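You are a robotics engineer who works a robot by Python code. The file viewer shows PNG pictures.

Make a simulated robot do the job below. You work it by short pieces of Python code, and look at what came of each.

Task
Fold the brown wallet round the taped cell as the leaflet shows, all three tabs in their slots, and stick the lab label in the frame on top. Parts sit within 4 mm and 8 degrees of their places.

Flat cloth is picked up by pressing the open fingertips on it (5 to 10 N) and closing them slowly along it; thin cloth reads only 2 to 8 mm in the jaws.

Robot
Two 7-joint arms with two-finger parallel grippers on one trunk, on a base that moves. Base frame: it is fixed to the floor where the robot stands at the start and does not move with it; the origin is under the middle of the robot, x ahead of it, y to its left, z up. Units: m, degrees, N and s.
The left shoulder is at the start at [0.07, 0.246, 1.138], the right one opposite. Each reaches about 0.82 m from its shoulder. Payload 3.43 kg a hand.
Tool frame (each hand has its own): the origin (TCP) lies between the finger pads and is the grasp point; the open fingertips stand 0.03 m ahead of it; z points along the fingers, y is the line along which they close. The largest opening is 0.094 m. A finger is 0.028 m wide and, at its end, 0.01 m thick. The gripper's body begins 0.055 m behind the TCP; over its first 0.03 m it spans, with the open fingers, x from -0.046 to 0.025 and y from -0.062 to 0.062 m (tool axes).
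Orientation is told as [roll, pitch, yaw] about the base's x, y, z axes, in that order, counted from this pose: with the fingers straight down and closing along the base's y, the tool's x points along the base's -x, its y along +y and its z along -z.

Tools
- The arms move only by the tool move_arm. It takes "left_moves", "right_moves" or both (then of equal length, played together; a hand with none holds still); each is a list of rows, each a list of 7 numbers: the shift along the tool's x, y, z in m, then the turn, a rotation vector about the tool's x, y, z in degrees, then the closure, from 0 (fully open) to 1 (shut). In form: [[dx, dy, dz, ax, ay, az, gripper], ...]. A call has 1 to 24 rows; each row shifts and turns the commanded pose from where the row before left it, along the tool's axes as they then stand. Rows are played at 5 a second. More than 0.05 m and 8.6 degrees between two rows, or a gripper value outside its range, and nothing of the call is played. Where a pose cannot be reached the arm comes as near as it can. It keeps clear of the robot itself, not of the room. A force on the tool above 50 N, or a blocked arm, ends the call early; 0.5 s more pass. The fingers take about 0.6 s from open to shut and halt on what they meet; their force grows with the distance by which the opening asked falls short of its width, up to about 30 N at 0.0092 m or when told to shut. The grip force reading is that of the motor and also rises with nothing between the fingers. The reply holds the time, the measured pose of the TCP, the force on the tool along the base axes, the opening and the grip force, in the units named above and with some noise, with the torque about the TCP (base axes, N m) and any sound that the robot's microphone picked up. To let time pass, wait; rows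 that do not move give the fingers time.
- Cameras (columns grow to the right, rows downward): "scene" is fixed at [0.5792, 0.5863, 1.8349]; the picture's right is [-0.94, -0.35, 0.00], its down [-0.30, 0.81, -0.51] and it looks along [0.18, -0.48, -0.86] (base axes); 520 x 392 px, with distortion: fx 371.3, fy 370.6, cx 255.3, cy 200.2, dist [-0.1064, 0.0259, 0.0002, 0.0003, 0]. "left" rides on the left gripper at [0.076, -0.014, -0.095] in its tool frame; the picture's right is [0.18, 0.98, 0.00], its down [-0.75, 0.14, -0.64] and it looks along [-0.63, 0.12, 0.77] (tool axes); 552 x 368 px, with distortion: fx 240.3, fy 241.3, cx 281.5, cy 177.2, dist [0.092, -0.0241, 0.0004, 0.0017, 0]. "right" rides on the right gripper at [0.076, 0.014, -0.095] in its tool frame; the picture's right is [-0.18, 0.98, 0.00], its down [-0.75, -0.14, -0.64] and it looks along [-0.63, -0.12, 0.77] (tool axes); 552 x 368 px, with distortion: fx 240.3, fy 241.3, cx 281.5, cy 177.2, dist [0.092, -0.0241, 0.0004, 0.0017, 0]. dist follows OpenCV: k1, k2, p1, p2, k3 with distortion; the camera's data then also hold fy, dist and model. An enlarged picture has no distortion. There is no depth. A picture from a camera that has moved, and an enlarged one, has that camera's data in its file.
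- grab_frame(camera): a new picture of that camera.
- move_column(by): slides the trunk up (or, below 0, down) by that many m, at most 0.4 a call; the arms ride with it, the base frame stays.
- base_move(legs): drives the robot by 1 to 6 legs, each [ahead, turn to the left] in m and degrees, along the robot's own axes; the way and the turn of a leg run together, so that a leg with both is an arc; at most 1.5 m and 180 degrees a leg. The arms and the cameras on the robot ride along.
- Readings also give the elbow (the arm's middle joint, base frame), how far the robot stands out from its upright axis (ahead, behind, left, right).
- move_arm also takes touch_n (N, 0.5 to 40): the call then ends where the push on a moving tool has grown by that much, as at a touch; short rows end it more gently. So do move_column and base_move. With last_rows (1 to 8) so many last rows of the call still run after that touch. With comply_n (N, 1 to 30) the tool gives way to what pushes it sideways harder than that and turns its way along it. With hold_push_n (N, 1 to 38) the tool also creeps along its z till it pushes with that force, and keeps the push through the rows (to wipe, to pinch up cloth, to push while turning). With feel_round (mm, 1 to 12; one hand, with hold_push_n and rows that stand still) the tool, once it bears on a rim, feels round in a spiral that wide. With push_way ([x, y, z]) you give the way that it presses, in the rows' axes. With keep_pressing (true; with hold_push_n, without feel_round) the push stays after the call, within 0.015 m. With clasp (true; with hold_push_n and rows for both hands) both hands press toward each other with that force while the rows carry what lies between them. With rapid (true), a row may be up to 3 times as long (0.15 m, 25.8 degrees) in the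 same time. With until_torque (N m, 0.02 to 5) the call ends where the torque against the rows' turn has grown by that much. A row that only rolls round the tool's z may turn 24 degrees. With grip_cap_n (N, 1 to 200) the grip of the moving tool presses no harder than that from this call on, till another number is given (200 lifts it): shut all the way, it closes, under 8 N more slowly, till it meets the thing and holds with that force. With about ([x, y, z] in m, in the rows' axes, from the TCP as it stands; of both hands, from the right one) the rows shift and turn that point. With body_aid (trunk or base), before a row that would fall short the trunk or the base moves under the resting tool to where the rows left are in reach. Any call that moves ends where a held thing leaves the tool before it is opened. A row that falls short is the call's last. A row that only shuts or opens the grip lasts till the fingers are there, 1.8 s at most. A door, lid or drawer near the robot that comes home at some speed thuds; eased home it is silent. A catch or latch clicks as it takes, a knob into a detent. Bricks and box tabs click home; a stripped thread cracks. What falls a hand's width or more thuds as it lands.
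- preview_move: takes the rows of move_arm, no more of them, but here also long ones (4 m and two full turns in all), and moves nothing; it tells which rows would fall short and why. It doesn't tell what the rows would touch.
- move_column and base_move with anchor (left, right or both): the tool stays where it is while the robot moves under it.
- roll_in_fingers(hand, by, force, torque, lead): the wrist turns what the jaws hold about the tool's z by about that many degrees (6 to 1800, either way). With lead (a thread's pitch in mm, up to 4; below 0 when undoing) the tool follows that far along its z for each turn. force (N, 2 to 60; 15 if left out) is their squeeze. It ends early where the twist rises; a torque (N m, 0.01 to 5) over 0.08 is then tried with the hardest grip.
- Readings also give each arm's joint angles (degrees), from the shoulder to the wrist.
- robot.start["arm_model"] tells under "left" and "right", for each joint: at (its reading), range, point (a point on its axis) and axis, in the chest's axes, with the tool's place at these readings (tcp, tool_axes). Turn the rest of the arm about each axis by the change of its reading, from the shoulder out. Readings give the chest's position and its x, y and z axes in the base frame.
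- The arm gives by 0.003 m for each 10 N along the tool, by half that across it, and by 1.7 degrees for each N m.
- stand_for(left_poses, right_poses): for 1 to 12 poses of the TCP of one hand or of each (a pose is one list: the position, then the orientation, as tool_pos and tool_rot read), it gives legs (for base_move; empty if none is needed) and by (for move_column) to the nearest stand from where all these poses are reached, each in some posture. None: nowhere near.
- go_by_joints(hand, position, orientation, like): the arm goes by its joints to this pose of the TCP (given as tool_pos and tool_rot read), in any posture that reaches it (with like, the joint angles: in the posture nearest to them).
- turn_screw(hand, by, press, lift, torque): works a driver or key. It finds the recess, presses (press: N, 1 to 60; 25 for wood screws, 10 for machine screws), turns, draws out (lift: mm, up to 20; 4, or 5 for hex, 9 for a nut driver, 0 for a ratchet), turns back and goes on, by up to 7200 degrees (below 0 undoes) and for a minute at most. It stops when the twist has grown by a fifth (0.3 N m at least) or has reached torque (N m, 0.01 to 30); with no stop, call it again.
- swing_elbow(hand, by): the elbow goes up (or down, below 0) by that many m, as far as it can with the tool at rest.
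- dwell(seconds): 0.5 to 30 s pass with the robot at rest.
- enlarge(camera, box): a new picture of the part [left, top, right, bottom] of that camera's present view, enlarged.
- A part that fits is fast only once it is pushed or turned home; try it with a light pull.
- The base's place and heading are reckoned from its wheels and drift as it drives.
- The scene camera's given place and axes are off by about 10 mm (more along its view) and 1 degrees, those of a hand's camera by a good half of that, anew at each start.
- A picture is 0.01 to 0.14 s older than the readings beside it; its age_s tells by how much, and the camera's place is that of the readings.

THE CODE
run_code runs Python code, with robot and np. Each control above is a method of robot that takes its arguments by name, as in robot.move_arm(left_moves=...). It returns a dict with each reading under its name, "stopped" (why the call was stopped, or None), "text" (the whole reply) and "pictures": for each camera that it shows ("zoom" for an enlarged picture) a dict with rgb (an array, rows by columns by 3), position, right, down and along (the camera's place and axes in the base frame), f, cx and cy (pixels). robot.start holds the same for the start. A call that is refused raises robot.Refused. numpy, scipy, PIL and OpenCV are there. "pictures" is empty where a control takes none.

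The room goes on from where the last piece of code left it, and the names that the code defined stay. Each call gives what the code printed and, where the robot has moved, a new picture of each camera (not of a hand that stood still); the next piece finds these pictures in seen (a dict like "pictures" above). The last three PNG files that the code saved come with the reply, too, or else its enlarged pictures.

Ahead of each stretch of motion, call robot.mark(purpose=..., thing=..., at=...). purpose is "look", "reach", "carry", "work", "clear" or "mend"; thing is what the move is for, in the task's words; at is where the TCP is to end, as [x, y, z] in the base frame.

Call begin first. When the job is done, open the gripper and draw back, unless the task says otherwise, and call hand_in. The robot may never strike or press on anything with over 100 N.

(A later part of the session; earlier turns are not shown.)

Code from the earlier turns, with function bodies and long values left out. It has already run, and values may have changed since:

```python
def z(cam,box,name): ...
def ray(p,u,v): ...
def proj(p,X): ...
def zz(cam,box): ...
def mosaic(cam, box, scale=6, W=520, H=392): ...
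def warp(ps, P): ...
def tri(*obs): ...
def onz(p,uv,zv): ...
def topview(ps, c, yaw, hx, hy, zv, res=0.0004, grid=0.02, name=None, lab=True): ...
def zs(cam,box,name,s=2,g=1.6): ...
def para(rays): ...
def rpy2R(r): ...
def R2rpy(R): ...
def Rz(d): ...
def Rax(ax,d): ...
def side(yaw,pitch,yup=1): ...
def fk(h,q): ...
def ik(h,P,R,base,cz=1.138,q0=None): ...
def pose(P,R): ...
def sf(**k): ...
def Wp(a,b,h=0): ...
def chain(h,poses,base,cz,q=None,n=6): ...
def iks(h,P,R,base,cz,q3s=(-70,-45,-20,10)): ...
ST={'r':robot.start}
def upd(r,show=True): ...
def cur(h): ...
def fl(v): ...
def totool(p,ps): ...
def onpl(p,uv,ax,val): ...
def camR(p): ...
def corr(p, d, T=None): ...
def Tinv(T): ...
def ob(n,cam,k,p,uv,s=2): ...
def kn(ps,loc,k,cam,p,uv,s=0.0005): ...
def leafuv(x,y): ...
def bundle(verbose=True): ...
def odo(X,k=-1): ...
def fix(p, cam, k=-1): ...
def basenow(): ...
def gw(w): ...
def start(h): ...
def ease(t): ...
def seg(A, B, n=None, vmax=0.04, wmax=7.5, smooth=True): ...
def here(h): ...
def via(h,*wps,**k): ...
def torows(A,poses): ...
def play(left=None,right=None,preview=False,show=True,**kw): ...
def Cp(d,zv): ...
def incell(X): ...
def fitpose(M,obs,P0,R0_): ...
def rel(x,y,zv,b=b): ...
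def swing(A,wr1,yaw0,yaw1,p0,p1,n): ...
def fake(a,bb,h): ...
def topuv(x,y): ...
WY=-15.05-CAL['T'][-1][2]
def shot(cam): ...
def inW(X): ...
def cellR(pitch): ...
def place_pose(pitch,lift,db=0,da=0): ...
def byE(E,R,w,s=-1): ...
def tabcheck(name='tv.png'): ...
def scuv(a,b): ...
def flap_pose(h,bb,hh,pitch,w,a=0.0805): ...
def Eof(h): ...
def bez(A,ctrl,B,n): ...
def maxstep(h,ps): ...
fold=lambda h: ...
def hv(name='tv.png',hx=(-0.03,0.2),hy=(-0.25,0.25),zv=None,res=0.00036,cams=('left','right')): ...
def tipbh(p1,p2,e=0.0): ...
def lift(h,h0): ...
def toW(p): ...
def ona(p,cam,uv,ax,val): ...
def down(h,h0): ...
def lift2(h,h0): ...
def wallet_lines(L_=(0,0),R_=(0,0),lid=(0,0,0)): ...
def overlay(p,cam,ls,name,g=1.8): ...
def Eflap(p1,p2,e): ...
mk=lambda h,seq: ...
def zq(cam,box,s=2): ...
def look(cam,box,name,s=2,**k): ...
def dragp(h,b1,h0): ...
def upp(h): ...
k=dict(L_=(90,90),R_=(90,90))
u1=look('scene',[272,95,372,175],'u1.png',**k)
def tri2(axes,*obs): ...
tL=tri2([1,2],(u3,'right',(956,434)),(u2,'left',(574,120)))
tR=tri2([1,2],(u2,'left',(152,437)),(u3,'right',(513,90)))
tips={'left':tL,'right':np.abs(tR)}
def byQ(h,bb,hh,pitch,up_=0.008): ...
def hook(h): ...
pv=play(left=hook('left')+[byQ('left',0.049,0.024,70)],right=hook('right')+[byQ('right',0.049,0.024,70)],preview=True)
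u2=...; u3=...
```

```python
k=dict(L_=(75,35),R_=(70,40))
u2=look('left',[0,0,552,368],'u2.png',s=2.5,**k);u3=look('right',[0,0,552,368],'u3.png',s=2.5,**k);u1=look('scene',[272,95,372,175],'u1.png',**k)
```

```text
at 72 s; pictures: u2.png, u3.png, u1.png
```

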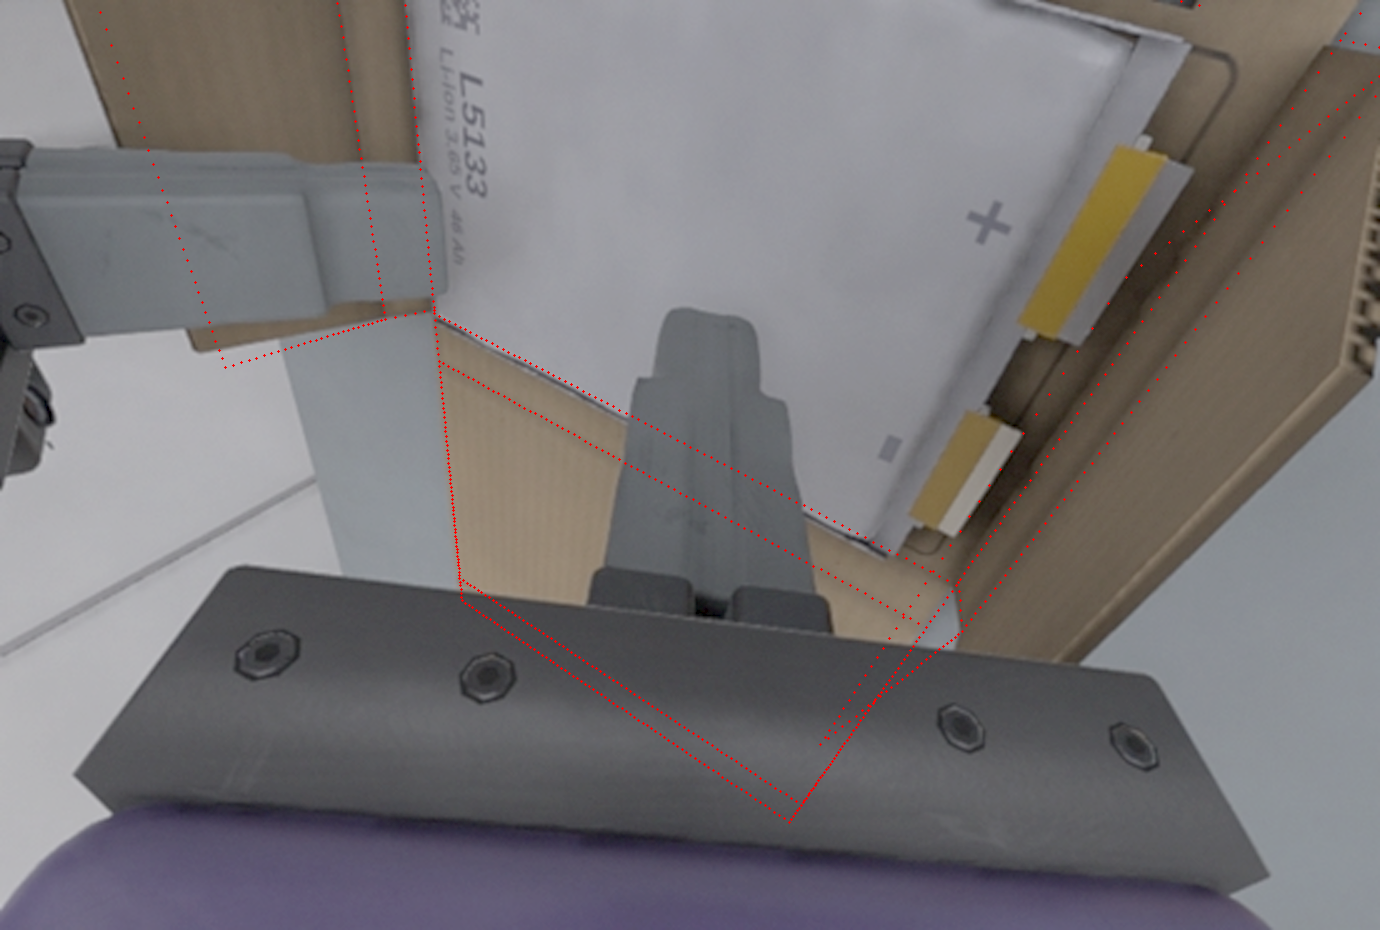

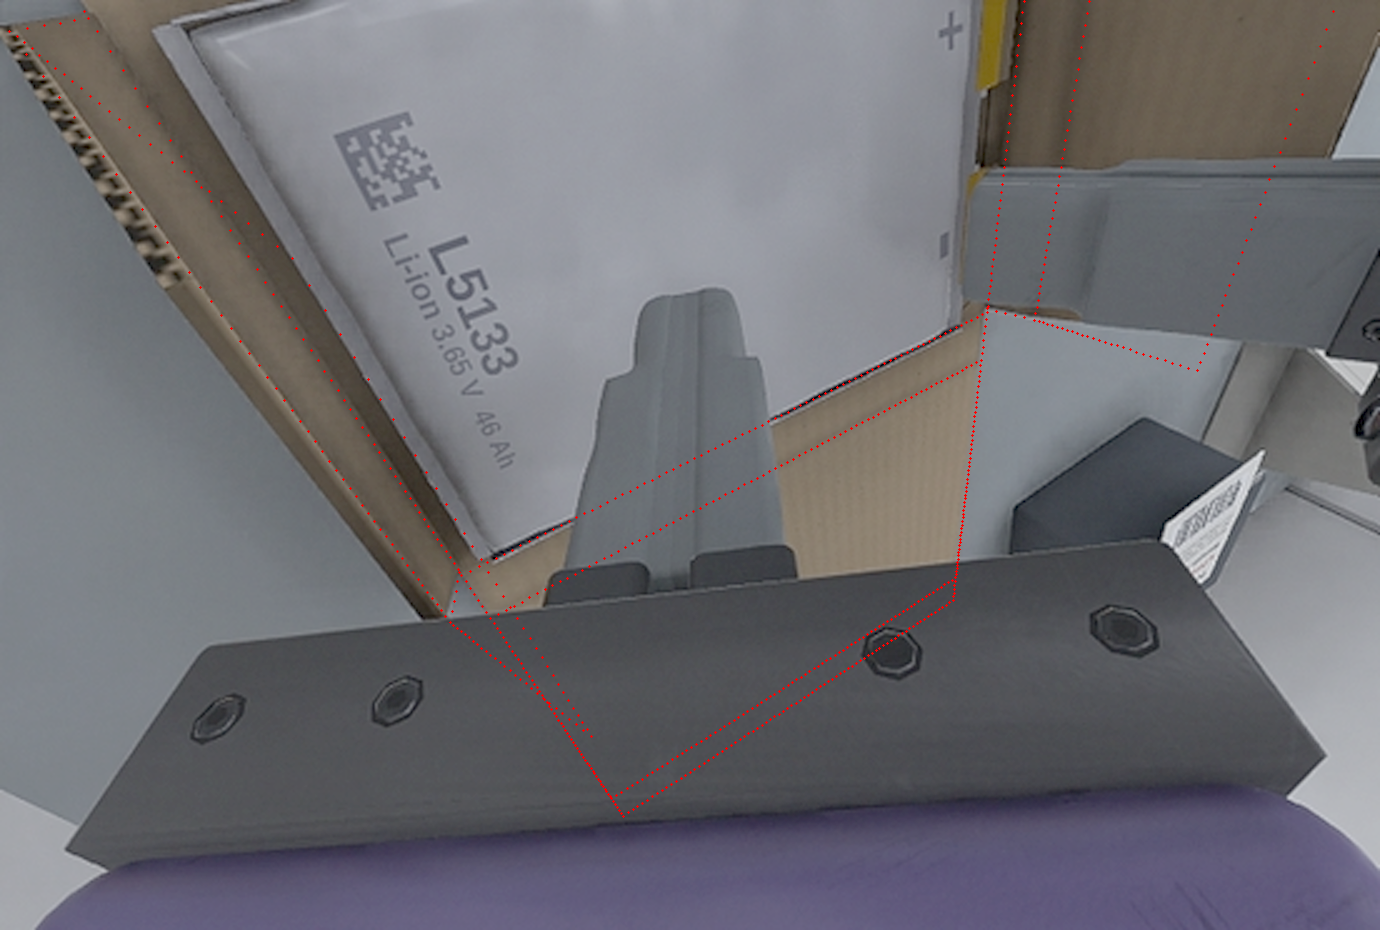

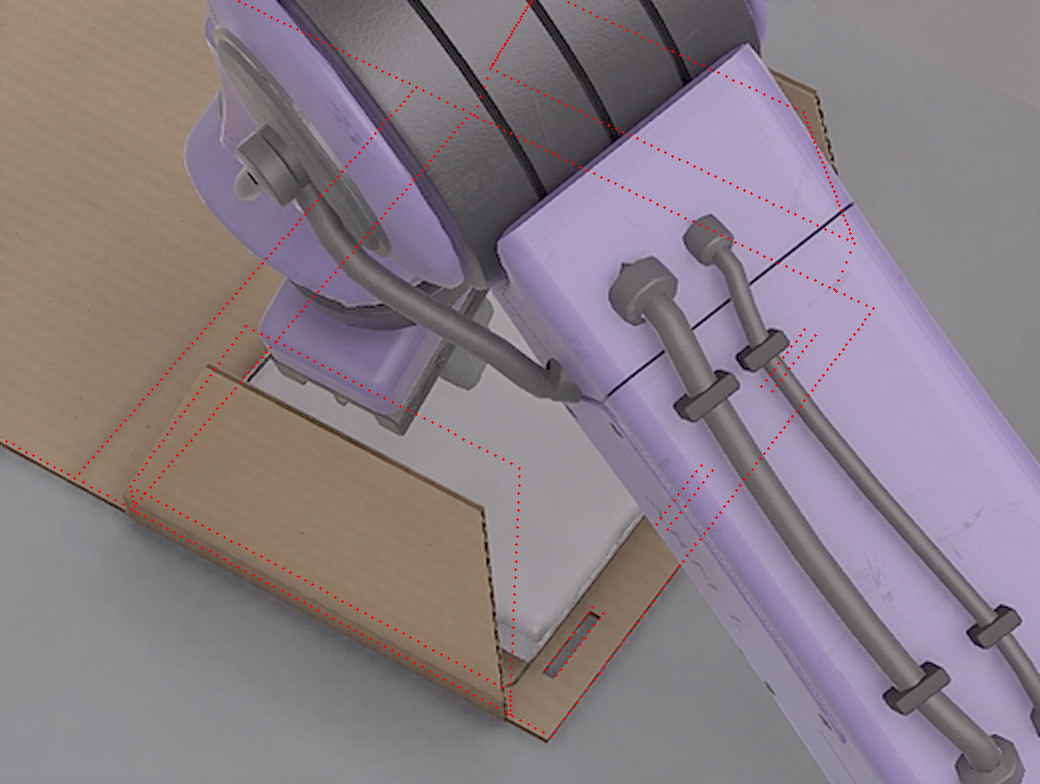

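```python
def tw(*obs):
    X,e=tri(*[(fix(p,c),u) for p,c,u in obs]);return (inW(X)*1000).round(1),(e*1000).round(1)
print('L tip',tw((u2,'left',(1356,368)),(u1,'scene',(483,510))),'crease',ona(u1,'scene',(503,688),0,0.0017),ona(u1,'scene',(125,497),0,0.1593))
print('R tip',tw((u3,'right',(174,283)),(u1,'scene',(817,95))),ona(u2,'left',(197,351),0,0.1345),'crease',ona(u3,'right',(12,26),0,0.0017),ona(u2,'left',(386,317),2,0.02))
```

```text
L tip (array([ 27.3, 120. ,  97.8]), array([0., 0.])) crease [  1.7    132.8209  32.7115] [159.3    128.0511  18.6679]
R tip (array([  25.9, -110.2,   97. ]), array([0.5, 0.5])) [ 134.5    -111.9188   97.7789] crease [   1.7    -123.2364   34.4728] [ 159.9826 -128.7416   20.    ]
at 72 s; pictures: none, as the robot has not moved
```

```python
def tipm(p1,p2): b_,h_=tipbh(p1,p2);return b_,h_+0.00125
rest={'left':(68,27.5),'right':(66,37)}
print([tipm(*rest[h]) for h in rest])
UQ=0.012
def appr(h):
    tb,th_=tipm(*rest[h])
    return [byQ(h,*x,UQ) for x in [(0.056,0.085,58),(0.064,0.10,52),(0.076,0.11,45),(0.088,0.114,37),(tb-0.012,0.114,29),(tb-0.003,0.111,21),(tb,0.106,15),(tb,0.101,14)]]
def crease(h,ts):
    out=[]
    for t in ts:
        p1=rest[h][0]+(38-rest[h][0])*t;p2=rest[h][1]+(130-rest[h][1])*t;tb,th_=tipm(p1,p2)
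        th=np.radians(p1+p2);tb-=0.0015*np.cos(th);th_-=0.0015*np.sin(th)
        out.append(byQ(h,tb,th_,np.interp(t,[0,.1,.25,.5,.75,1],[14,15,20,34,50,66]),UQ))
    return out
t1_=[0.05,0.15,0.25,0.35,0.45];t2_=[.55,.65,.75,.85,.93,1.0]
pv=play(left=appr('left')+crease('left',t1_+t2_),right=appr('right')+crease('right',t1_+t2_),preview=True)
print(maxstep('left',appr('left')+crease('left',t1_+t2_)))
if 'every row' in pv['text']:
    robot.mark(purpose='work',thing='side flaps of the brown wallet',at=fl(crease('right',[1])[0][0]))
    r=play(left=appr('left')+crease('left',t1_),right=appr('right')+crease('right',t1_));print(Eof('left'),Eof('right'))
    k=dict(L_=(54.5,73.6),R_=(53.4,79))
    u2=look('left',[100,0,552,300],'u2.png',**k);u3=look('right',[0,0,452,300],'u3.png',**k);u1=look('scene',[272,95,372,175],'u1.png',**k)
```

```text
[(np.float64(0.11996385208714816), np.float64(0.10038666298717704)), (np.float64(0.11022954130837276), np.float64(0.09841447209688475))]
19 rows: every row is in reach
(np.float64(0.023), np.float64(8.0))
t 75.4 stopped None base [0.3067, -0.1151, -15.3] chest z 1.1363
  left [ 0.6974 -0.2304  0.8969] [-59.   -0.3 -16. ] F [ 0.3 -0.7  1.2] T [-0.01  0.03  0.03] w 0.0001 22.5 q [106.  39.  48. 116.   8. -17. -12.]
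  right [ 0.6446 -0.4065  0.895 ] [ 58.9  -0.3 -16.4] F [-0.7  0.4  1.6] T [0.03 0.   0.01] w 0.0 24.3 q [ 135.   23.   -8.  117. -142.   66.   92.]
  > left joints allow a turn about the tool's z of: [230.0, -230.0]
  > right joints allow a turn about the tool's z of: [110.0, -280.0]
  err left [ 1.1 -0.4 -1.1] [-0.3 -0.2  0.2]
  err right [-0.7 -1.1  0.9] [ 0.  -0.3 -0.2]
[81.8499 67.5754 81.4175] [ 80.2671 -64.8866  79.5155]
at 75 s; pictures: scene, right, left, u2.png, u3.png, u1.png
```

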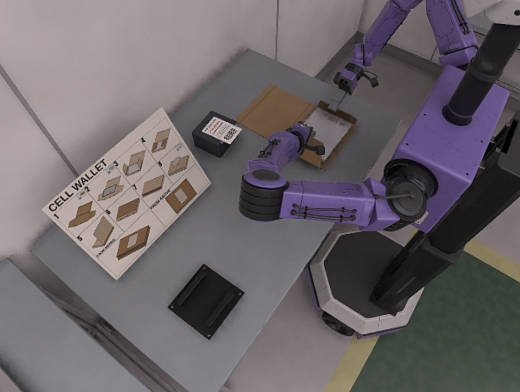

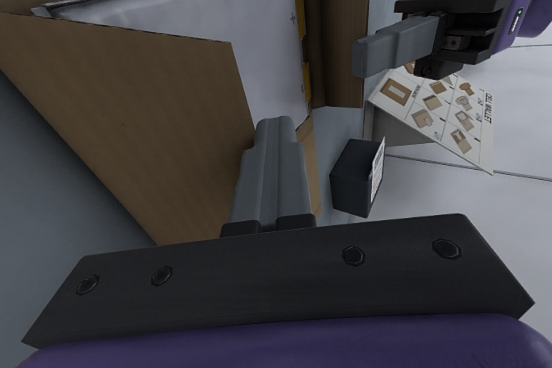

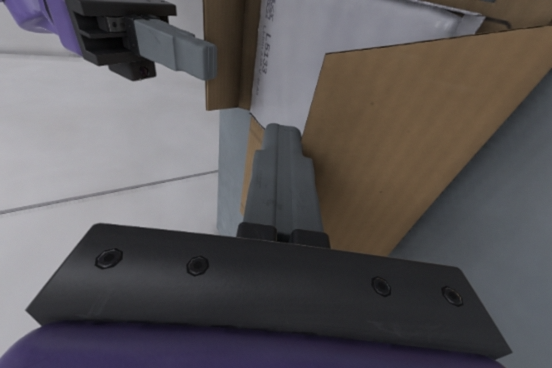

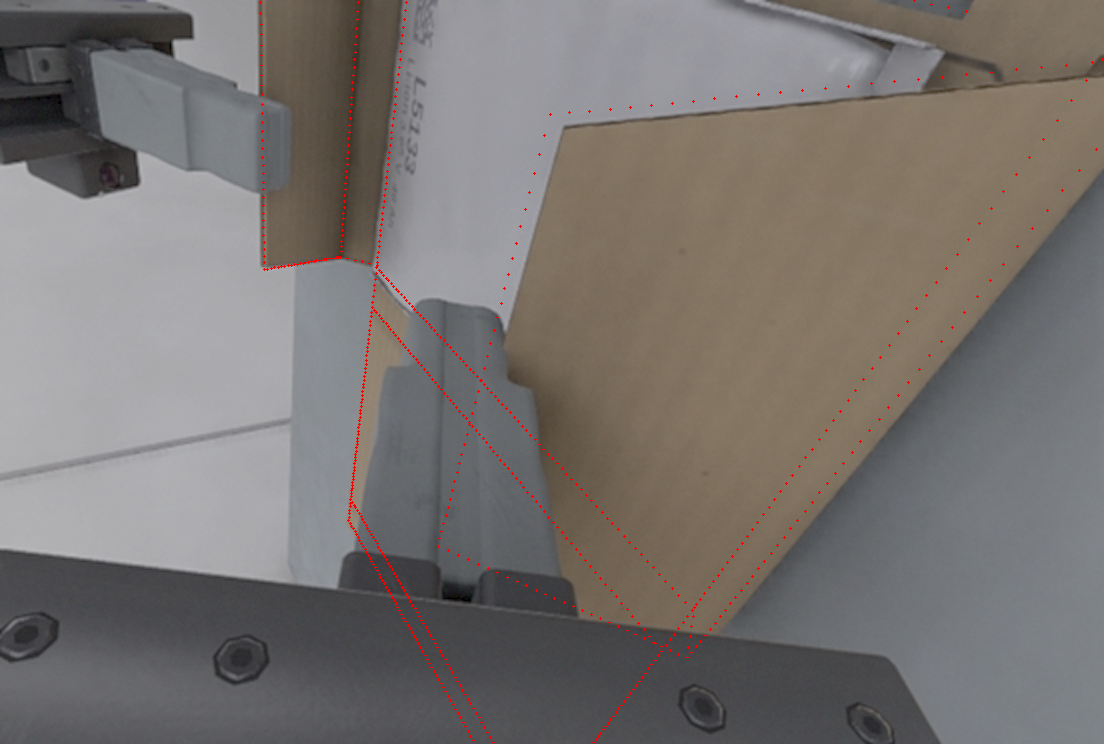

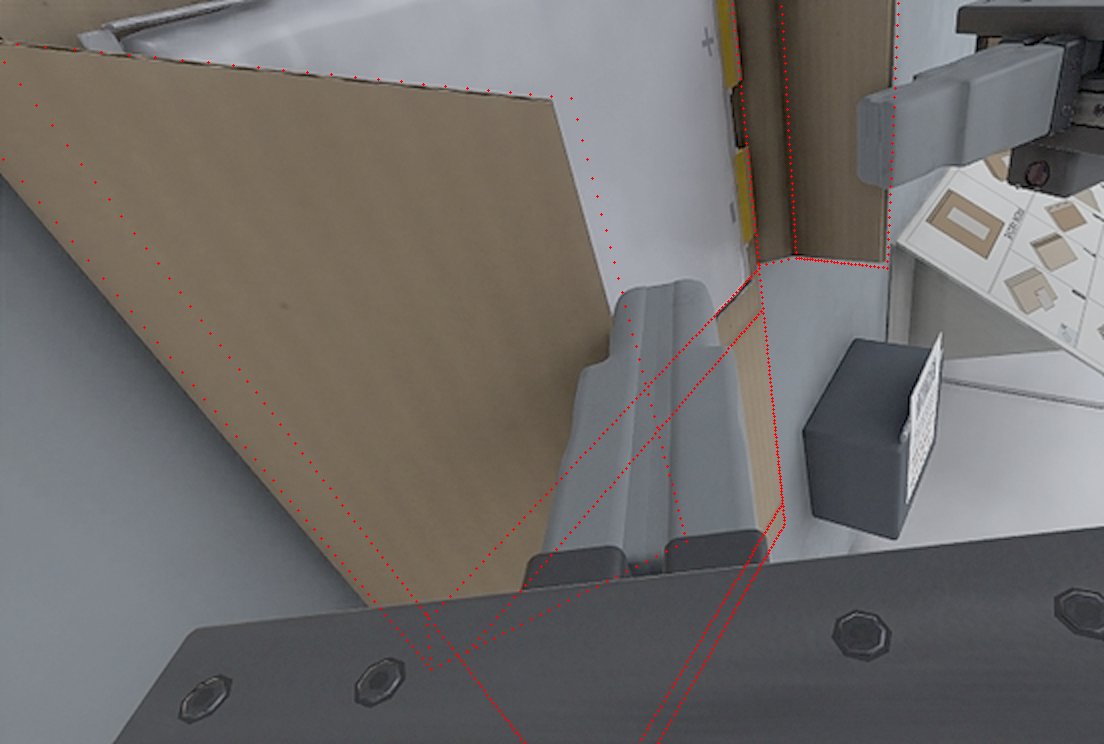

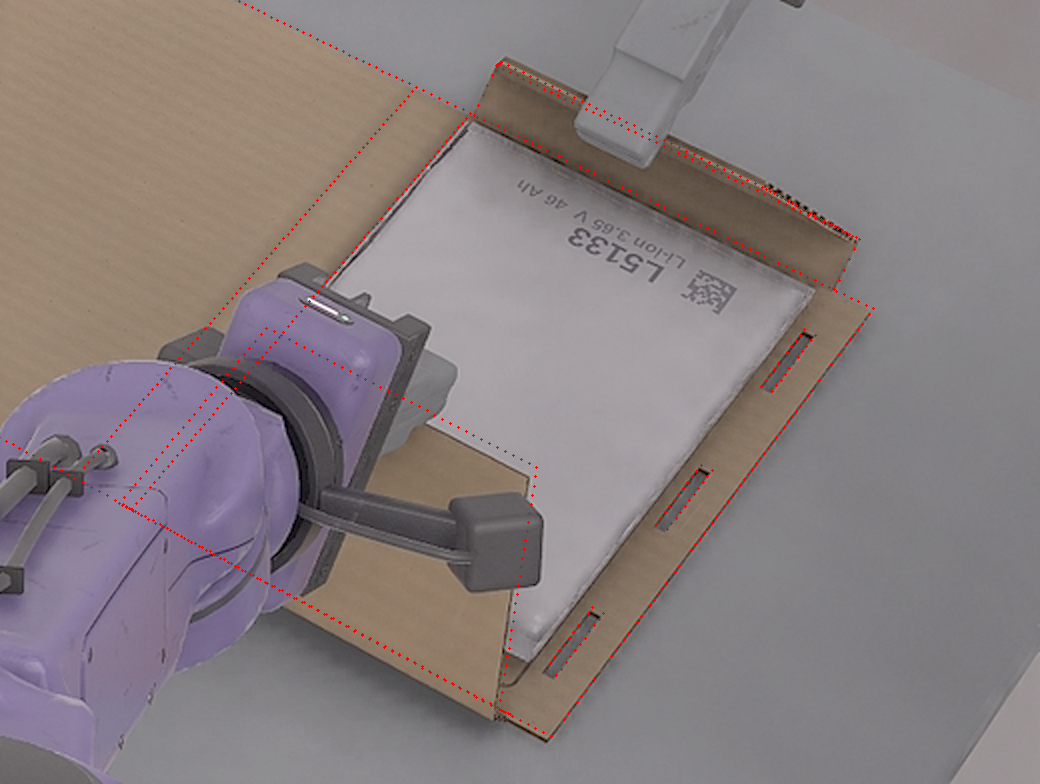

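```python
t2_=[.55,.65,.74,.83,.91,.97]
r=play(left=crease('left',t2_),right=crease('right',t2_));print(Eof('left'),Eof('right'))
k=dict(L_=(38,130),R_=(38,130))
u2=look('left',[100,0,552,300],'u2.png',**k);u3=look('right',[0,0,452,300],'u3.png',**k);u1=look('scene',[272,95,372,175],'u1.png',**k)
```

```text
t 77.2 stopped None base [0.3067, -0.1151, -15.3] chest z 1.1378
  left [ 0.6878 -0.2644  0.854 ] [-26.2   0.4 -16.2] F [-0.8 -1.7  1.1] T [-0.02  0.04  0.  ] w 0.0001 22.9 q [129.  -5.  32. 108.  16. -16.  14.]
  right [ 0.655  -0.378   0.8523] [ 26.1  -0.4 -16.4] F [1.8 0.7 1.3] T [ 0.02 -0.02  0.  ] w 0.0 23.6 q [ 139.   -5.   -2.  123. -122.   39.  110.]
  > left joints allow a turn about the tool's z of: [260.0, -100.0]
  > right joints allow a turn about the tool's z of: [50.0, -320.0]
  err left [ 1.3 -0.7 -0. ] [-0.2  0.5 -0. ]
  err right [ 1.  -2.5 -1.4] [ 0.1 -0.4 -0.2]
[81.7563 44.7356 27.0721] [ 82.3676 -47.107   25.3711]
at 77 s; pictures: scene, right, left, u2.png, u3.png, u1.png
```

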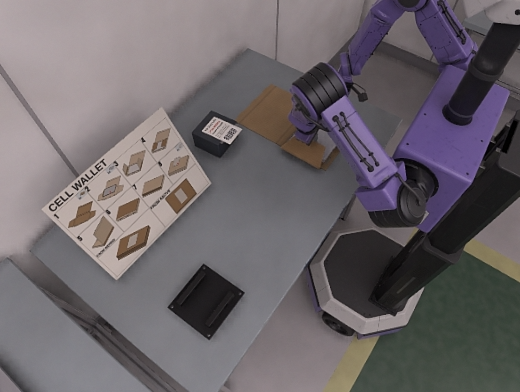

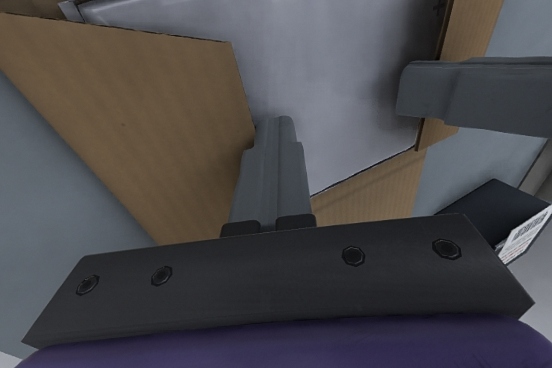

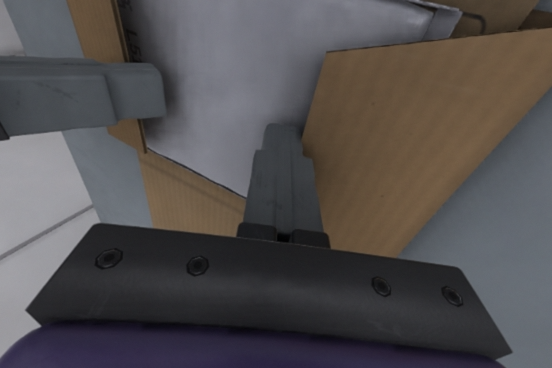

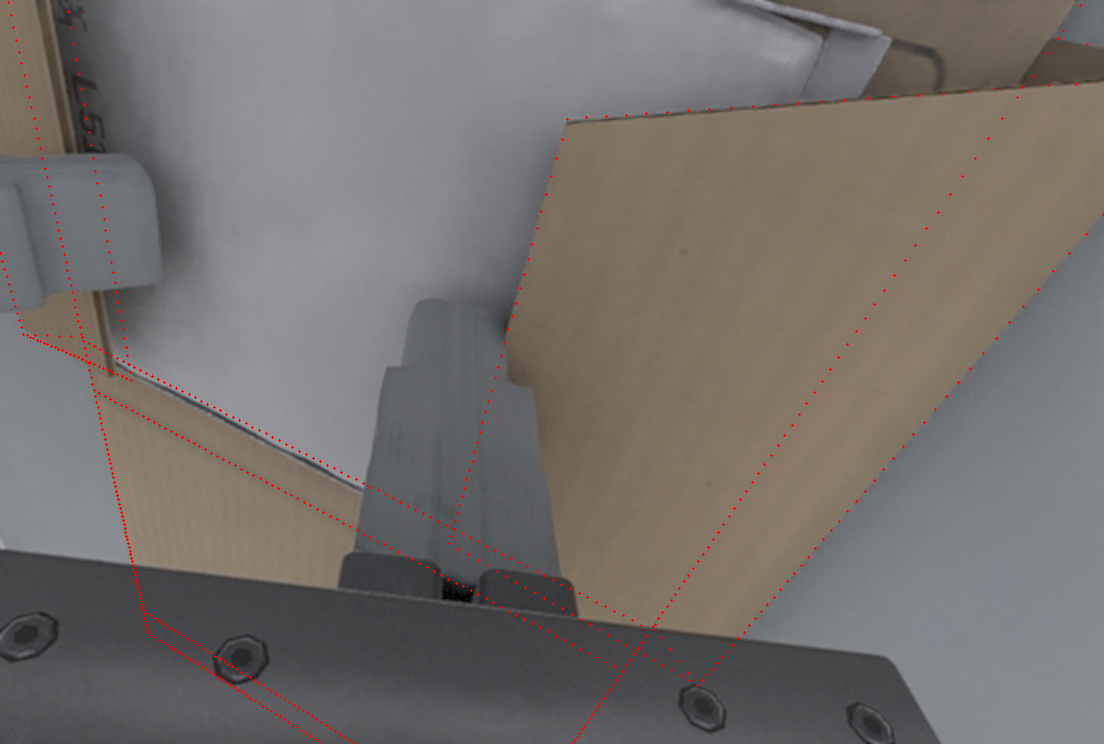

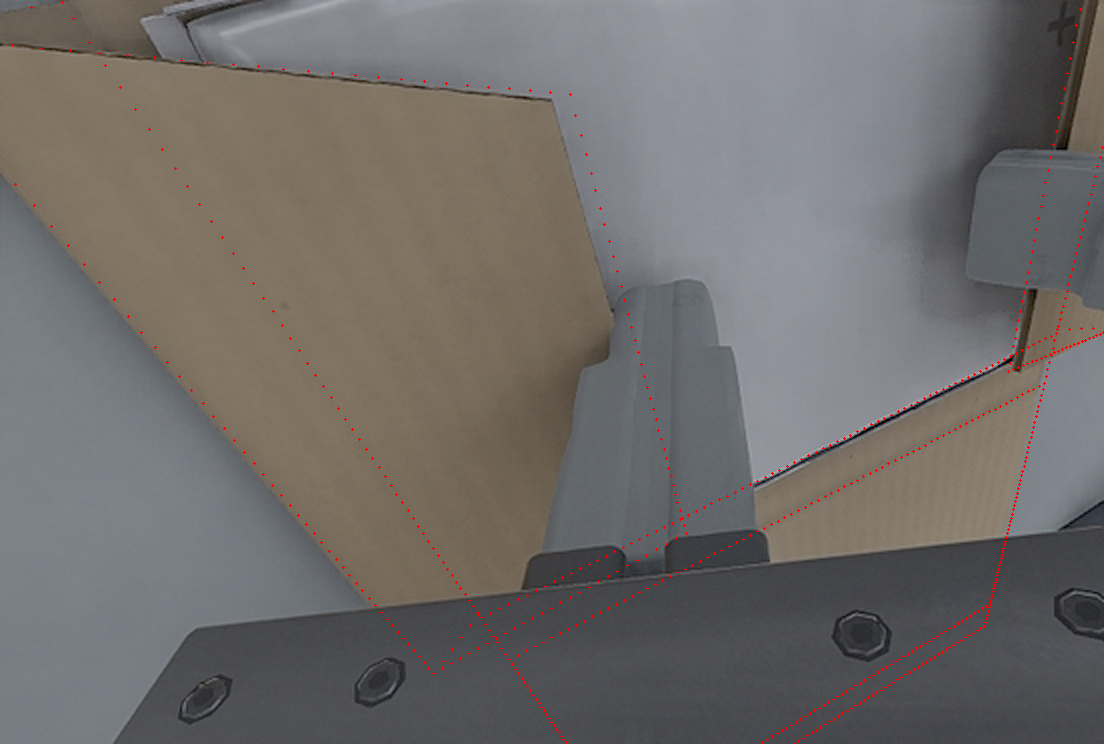

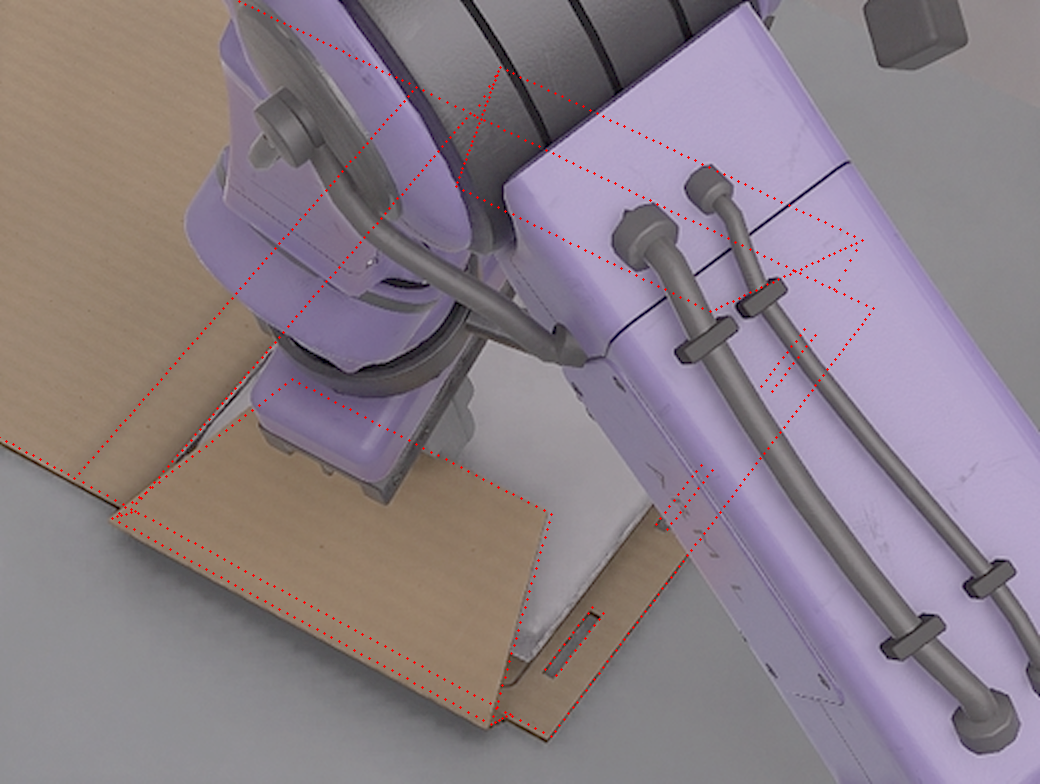

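```python
def rel_(h):
    ps=[byQ(h,*x,UQ) for x in [(0.058,0.05,64),(0.06,0.072,64),(0.066,0.095,64),(0.08,0.115,64)]]
    return ps
pl_=rel_('left');pr_=rel_('right')
pl_+=seg(pl_[-1],flap_pose('left',0.112,0.108,66,0.06,a=0.07),3,smooth=False)
pr_+=seg(pr_[-1],flap_pose('right',0.112,0.108,58,0.04,a=0.095),3,smooth=False)
r=play(left=pl_,right=pr_);print(Eof('left'),Eof('right'))
k=dict(L_=(66,66),R_=(66,66))
u2=look('left',[0,0,452,300],'u2.png',**k);u3=look('right',[100,0,552,300],'u3.png',**k);u1=look('scene',[272,95,372,175],'u1.png',**k)
```

```text
t 79.1 stopped None base [0.3067, -0.1151, -15.3] chest z 1.1381
  left [ 0.6894 -0.2246  0.9457] [-24.1   0.1 -15.9] F [-0.7 -0.1  0.2] T [ 0.01 -0.02  0.02] w 0.06 0.0 q [148.   1.  31. 118.  19. -28.  21.]
  right [ 0.6528 -0.4304  0.9427] [ 31.7  -0.1 -16.4] F [-1.  -0.3  0.4] T [ 0.02 -0.02 -0.01] w 0.0398 0.1 q [ 151.   -2.  -12.  122. -142.   59.  112.]
  > left joints allow a turn about the tool's z of: [270.0, -120.0]
  > right joints allow a turn about the tool's z of: [60.0, -300.0]
  err left [ 2.2 -0.8 -1.9] [-0.1  0.1  0.3]
  err right [-0.4 -0.2 -1.3] [-0.3 -0.  -0.2]
[ 72.2334 111.7372 106.0764] [  94.6939 -112.4057  106.7301]
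at 79 s; pictures: scene, right, left, u2.png, u3.png, u1.png
```

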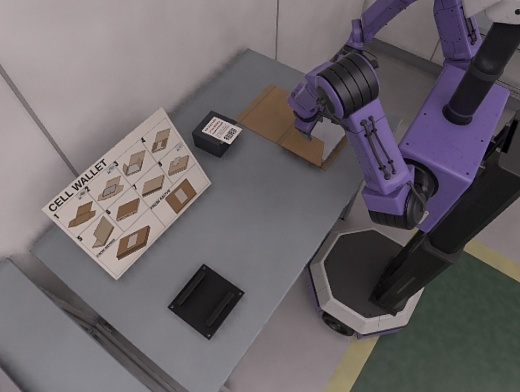

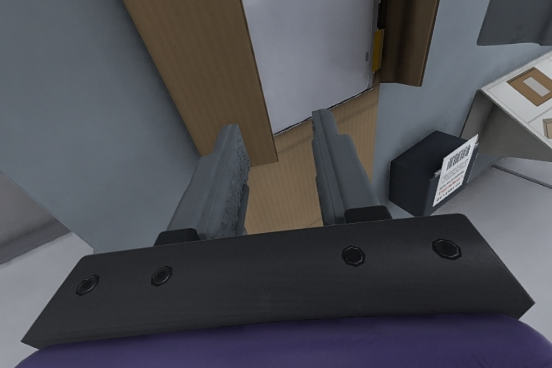

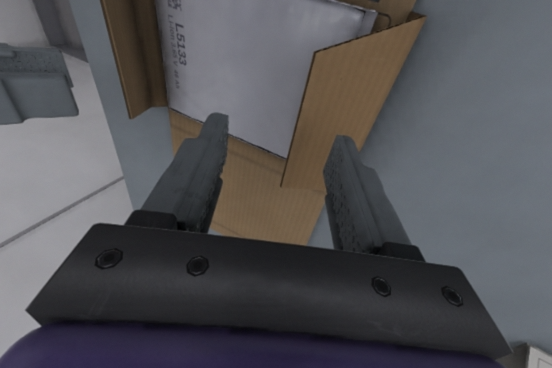

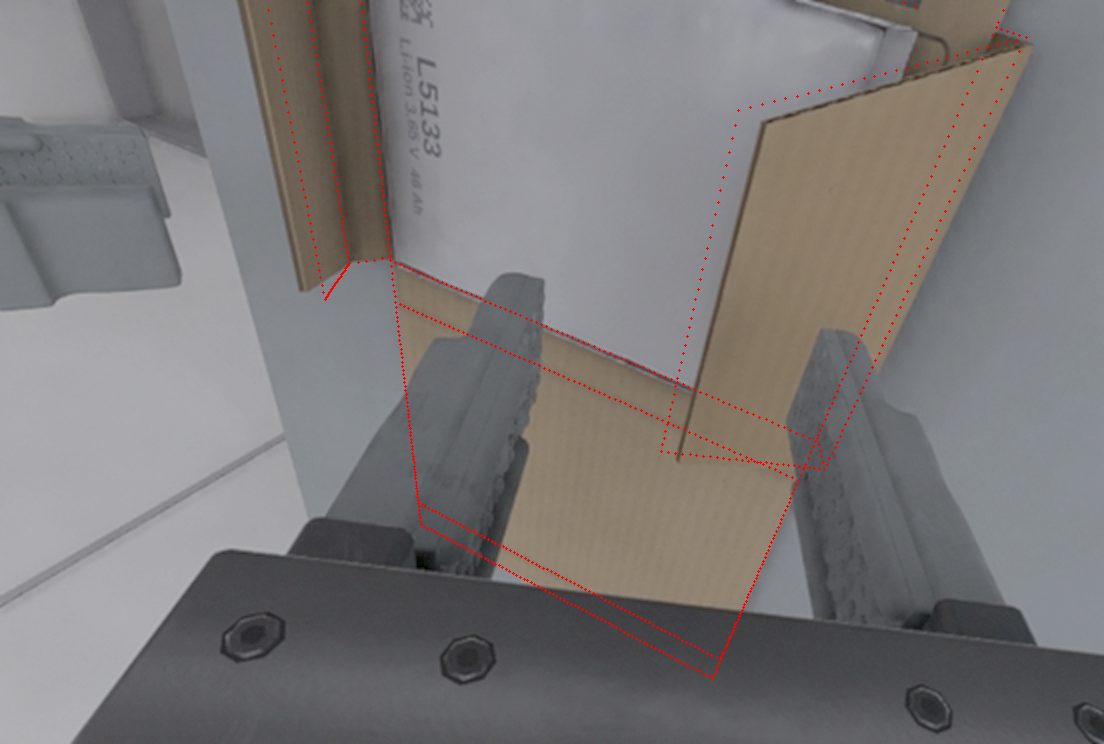

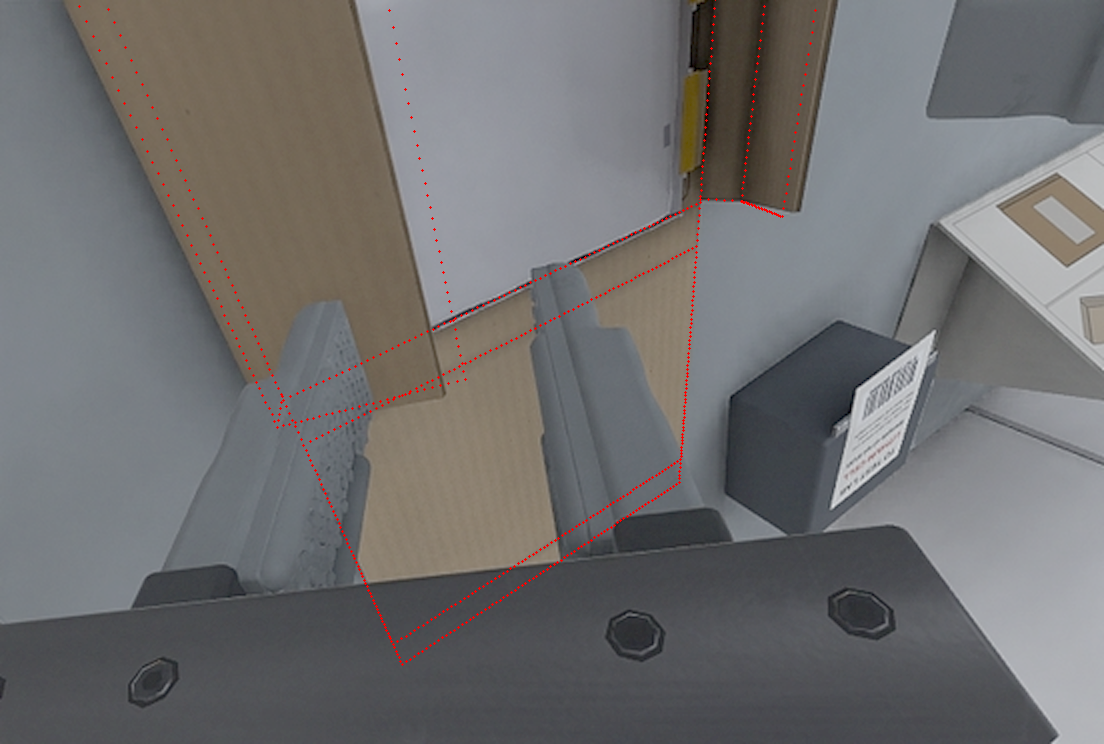

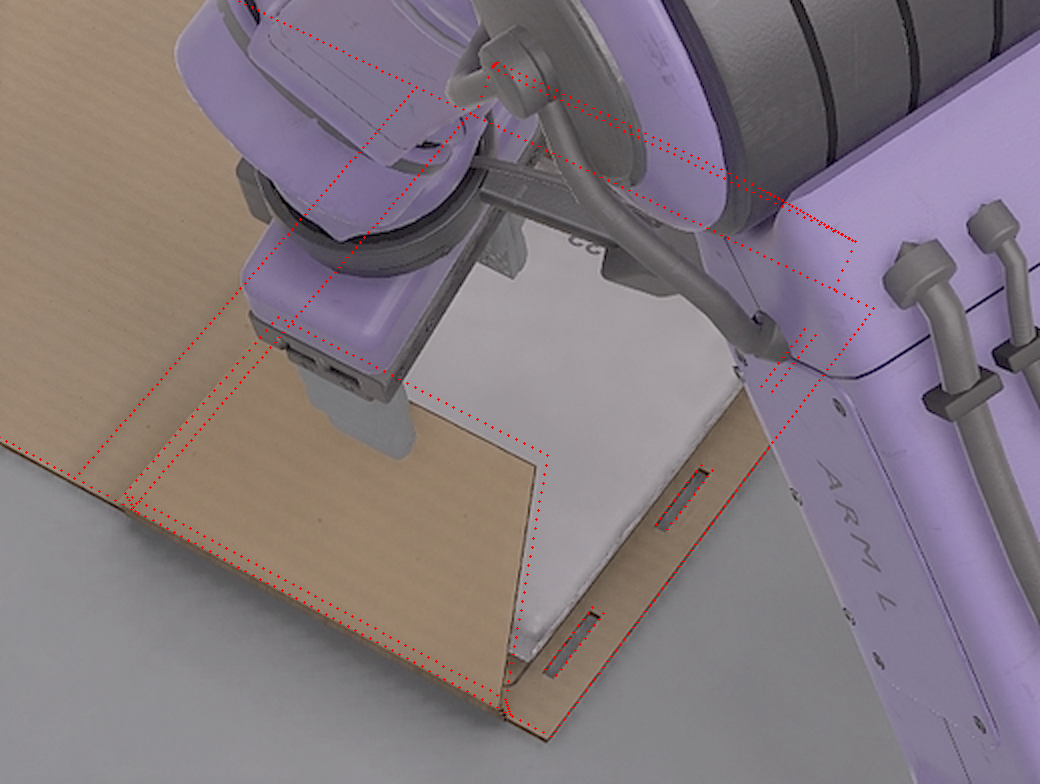

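```python
eb=Rz(WY)@np.array([0,1.,0]);ea=Rz(WY)@np.array([1.,0,0])
def lpose(a,bb,hh,pitch,lean,w): return byE(Wp(a,bb,hh),Rax(eb,-lean)@side(WY+90,180-pitch),w,1)
pl_=[lpose(*x) for x in [(.068,.106,.098,67,2,.07),(.066,.099,.088,69,4,.08),(.063,.091,.078,72,7,.09),(.06,.080,.070,75,10,.094),(.057,.069,.062,78,13,.094),(.054,.060,.053,81,16,.094),(.051,.053,.044,84,19,.094),(.049,.049,.036,87,22,.094),(.048,.047,.030,90,25,.094)]]
pr_=[flap_pose('right',b_,h_,p_,w_,a=a_) for b_,h_,p_,w_,a_ in [(.106,.09,57,.04,.098),(.098,.072,56,.04,.102),(.088,.057,55,.04,.106),(.081,.044,54,.03,.11),(.079,.034,53,.02,.11),(.079,.028,52,.013,.11)]]
def rlid(a,hh,tilt,w,bb=-0.04):
    # far finger's inner tip corner at (a,bb,hh); tilt>0: hand leans away from the robot
    return byE(Wp(a,bb,hh),side(WY+180,90-tilt),w,-1)
print(pl_[-1][1][:,2]@ea)
ex=[flap_pose('right',0.09,0.07,60,0.02,a=0.15),(Wp(0.25,-0.08,0.09),side(WY+135,80),0),rlid(0.378,0.001,3,0.094),rlid(0.34,0.02,-10,0.0),rlid(0.28,0.13,-20,0.0),rlid(0.17,0.2,-10,0.0)]
pr9=pr_+pr_[-1:]*3
print(robot.preview_move(left_moves=torows(start('left'),pl_+pl_[-1:]*len(ex)),right_moves=torows(start('right'),pr9+ex))['text'])
```

```text
0.4226182617406995
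right hand would fall short: row 13, 14, 15 (row 13: the arm would meet the robot's body; short by 0.008 m and 6.0 degrees; another posture of the arm reaches the last pose; with body_aid the robot looks for a place from which the rows are in reach)
at 79 s; pictures: scene
```

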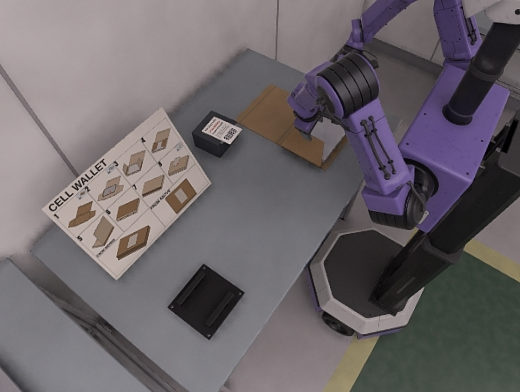

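```python
for bb in (-0.079,-0.104):
    ex=[flap_pose('right',0.09,0.07,60,0.02,a=0.15),(Wp(0.25,-0.1,0.09),side(WY+135,80),0)]+[rlid(*x,bb) for x in [(0.380,0.001,3,0.094),(0.34,0.02,-10,0.0),(0.28,0.13,-20,0.0),(0.17,0.2,-10,0.0),(0.12,0.17,0,0.07),(0.07,0.13,15,0.07)]]
    print(bb,robot.preview_move(left_moves=torows(start('left'),pl_+pl_[-1:]*len(ex)),right_moves=torows(start('right'),pr9+ex))['text'])
b,cz=basenow();print(inW([b[0],b[1],cz]),inW(ST['r']['right_elbow']),inW(ST['r']['left_elbow']))
```

```text
-0.079 right hand would fall short: row 13, 14, 15, 16, 17 (row 13: the arm would meet the robot's body; short by 0.004 m and 3.0 degrees; another posture of the arm reaches the last pose; with body_aid the robot looks for a place from which the rows are in reach)
-0.104 right hand would fall short: row 14, 15, 16, 17 (row 14: the arm would meet the robot's body; short by 0.123 m and 10.0 degrees; another posture of the arm reaches the last pose; with body_aid the robot looks for a place from which the rows are in reach)
[-0.3277  0.0942  0.3381] [-0.089  -0.1443  0.5773] [-0.0876  0.3355  0.5702]
at 79 s; pictures: scene
```

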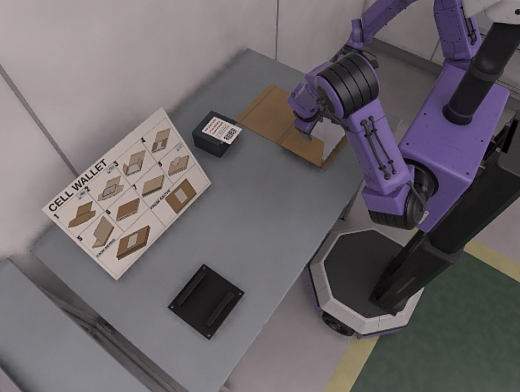

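```python
bb=-0.079
lidp=[(0.380,0.001,3,0.094),(0.34,0.02,-10,0.0),(0.28,0.13,-20,0.0),(0.17,0.2,-10,0.0),(0.12,0.17,0,0.07),(0.07,0.13,15,0.07)]
ex=[flap_pose('right',0.09,0.07,60,0.02,a=0.15),(Wp(0.25,-0.1,0.09),side(WY+135,80),0)]+[rlid(*x,bb) for x in lidp]
print('alone',robot.preview_move(right_moves=torows(start('right'),pr9+ex))['text'])
for p in ex[2:6]:
    print(inW(p[0]));iks('right',p[0],p[1],b,cz,(-40,-20,0,20))
iks('left',pl_[-1][0],pl_[-1][1],b,cz,(20,35,50))
```

```text
alone right hand would fall short: row 13, 14, 15, 16, 17 (row 13: the arm would meet the robot's body; short by 0.004 m and 3.0 degrees; another posture of the arm reaches the last pose; with body_aid the robot looks for a place from which the rows are in reach)
[ 0.3346 -0.079   0.0334]
    [ 93 -18 -40  34  69 -84 -70] [-159   84   61] 0 0 [ 0.6  -0.38  1.13]
    [ 96 -13 -20  34  46 -80 -67] [-179   80   68] 0 0 [ 0.6  -0.4   1.14]
    [ 98  -6   0  34  23 -78 -61] [159  78  74] 0 0 [ 0.59 -0.42  1.15]
    [ 97   0  20  34   1 -79 -55] [136  79  80] 0 0 [ 0.59 -0.44  1.14]
[ 0.3348 -0.079   0.0495]
    [104 -29 -40  60  74 -61 -91] [-139   61   56] 0 0 [ 0.59 -0.32  1.18]
    [110 -20 -20  60  47 -53 -84] [-161   53   68] 0 0 [ 0.59 -0.36  1.21]
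    [112  -8   0  60  15 -49 -71] [169  49  84] 0 0 [ 0.58 -0.41  1.22]
    [110   5  20  60 -17 -52 -54] [136  52  99] 0 0 [ 0.57 -0.46  1.21]
[ 0.2697 -0.079   0.1582]
    [ 127  -49  -40   96   97  -62 -110] [-117   62   36] 0 0 [ 0.53 -0.22  1.24]
    [ 138  -35  -20   96   73  -46 -108] [-131   46   48] 0 0 [ 0.52 -0.27  1.3 ]
    [142 -13   0  96  23 -31 -83] [-173   31   81] 0 0 [ 0.51 -0.36  1.34]
    [138  12  20  96 -36 -39 -39] [124  39 121] 0 0 [ 0.5  -0.47  1.33]
[ 0.1648 -0.079   0.2295]
    [ 144  -60  -40  110  100  -89 -102] [-133   89   26] 7 7 [ 0.48 -0.17  1.25]
    [ 158  -49  -20  112   82  -73 -102] [-138   73   37] 0 0 [ 0.46 -0.19  1.31]
    [164 -20   0 112  40 -51 -86] [-167   51   67] 0 0 [ 0.43 -0.3   1.39]
    [158  15  20 112 -19 -54 -41] [133  54 111] 0 0 [ 0.42 -0.47  1.39]
    [150 -60  20  88  55 -41  30] [-146   41 -171] 90 90 [ 0.46 -0.17  1.24]
    [157 -52  35  99  29 -23  42] [-162   23 -150] 52 52 [ 0.46 -0.15  1.28]
    [138 -29  50 107 -69 -42 133] [ 89  42 -69] 0 0 [ 0.57 -0.1   1.31]
at 79 s; pictures: scene
```

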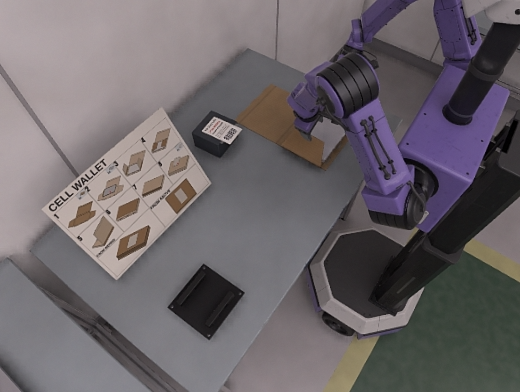

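```python
pl_=[lpose(*x) for x in [(.068,.106,.098,67,2,.07),(.066,.099,.088,69,4,.08),(.063,.091,.078,72,6,.09),(.06,.080,.070,75,8,.094),(.057,.069,.062,78,11,.094),(.054,.060,.053,81,13,.094),(.051,.053,.044,84,16,.094),(.049,.049,.036,87,18,.094),(.048,.047,.029,90,20,.094)]]
robot.mark(purpose='work',thing='side flaps of the brown wallet',at=fl(pl_[-1][0]))
r=play(left=pl_,right=pr_);print(Eof('left'),Eof('right'))
k=dict(L_=(90,90),R_=(90,90))
u2=look('left',[0,0,552,368],'u2.png',s=2.5,**k);u3=look('right',[60,0,512,300],'u3.png',**k);u1=look('scene',[272,95,372,175],'u1.png',**k)
```

```text
t 83.7 stopped None base [0.3067, -0.1151, -15.3] chest z 1.1378
  left [ 0.6326 -0.3083  0.8569] [  0.2 -20.1 -16.3] F [ 0.4  0.1 -0.1] T [ 0.02 -0.01  0.01] w 0.0941 0.1 q [109.  -8.  62. 105. -78. -74. 135.]
  right [ 0.6733 -0.4179  0.856 ] [ 38.   -0.2 -16.2] F [0.2 0.2 0.8] T [ 0.02  0.02 -0.01] w 0.0127 0.0 q [ 134.    8.   -7.  114. -134.   52.  104.]
  > left joints allow a turn about the tool's z of: [310.0, -40.0]
  > right joints allow a turn about the tool's z of: [80.0, -300.0]
  err left [ 3.4 -0.6 -0.3] [ 0.2 -0.1 -0. ]
  err right [ 0.5 -1.4  0.4] [-0.1 -0.2 -0. ]
[51.5196 47.5174 28.8928] [110.9323 -80.0507  28.4617]
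at 84 s; pictures: scene, right, left, u2.png, u3.png, u1.png
```

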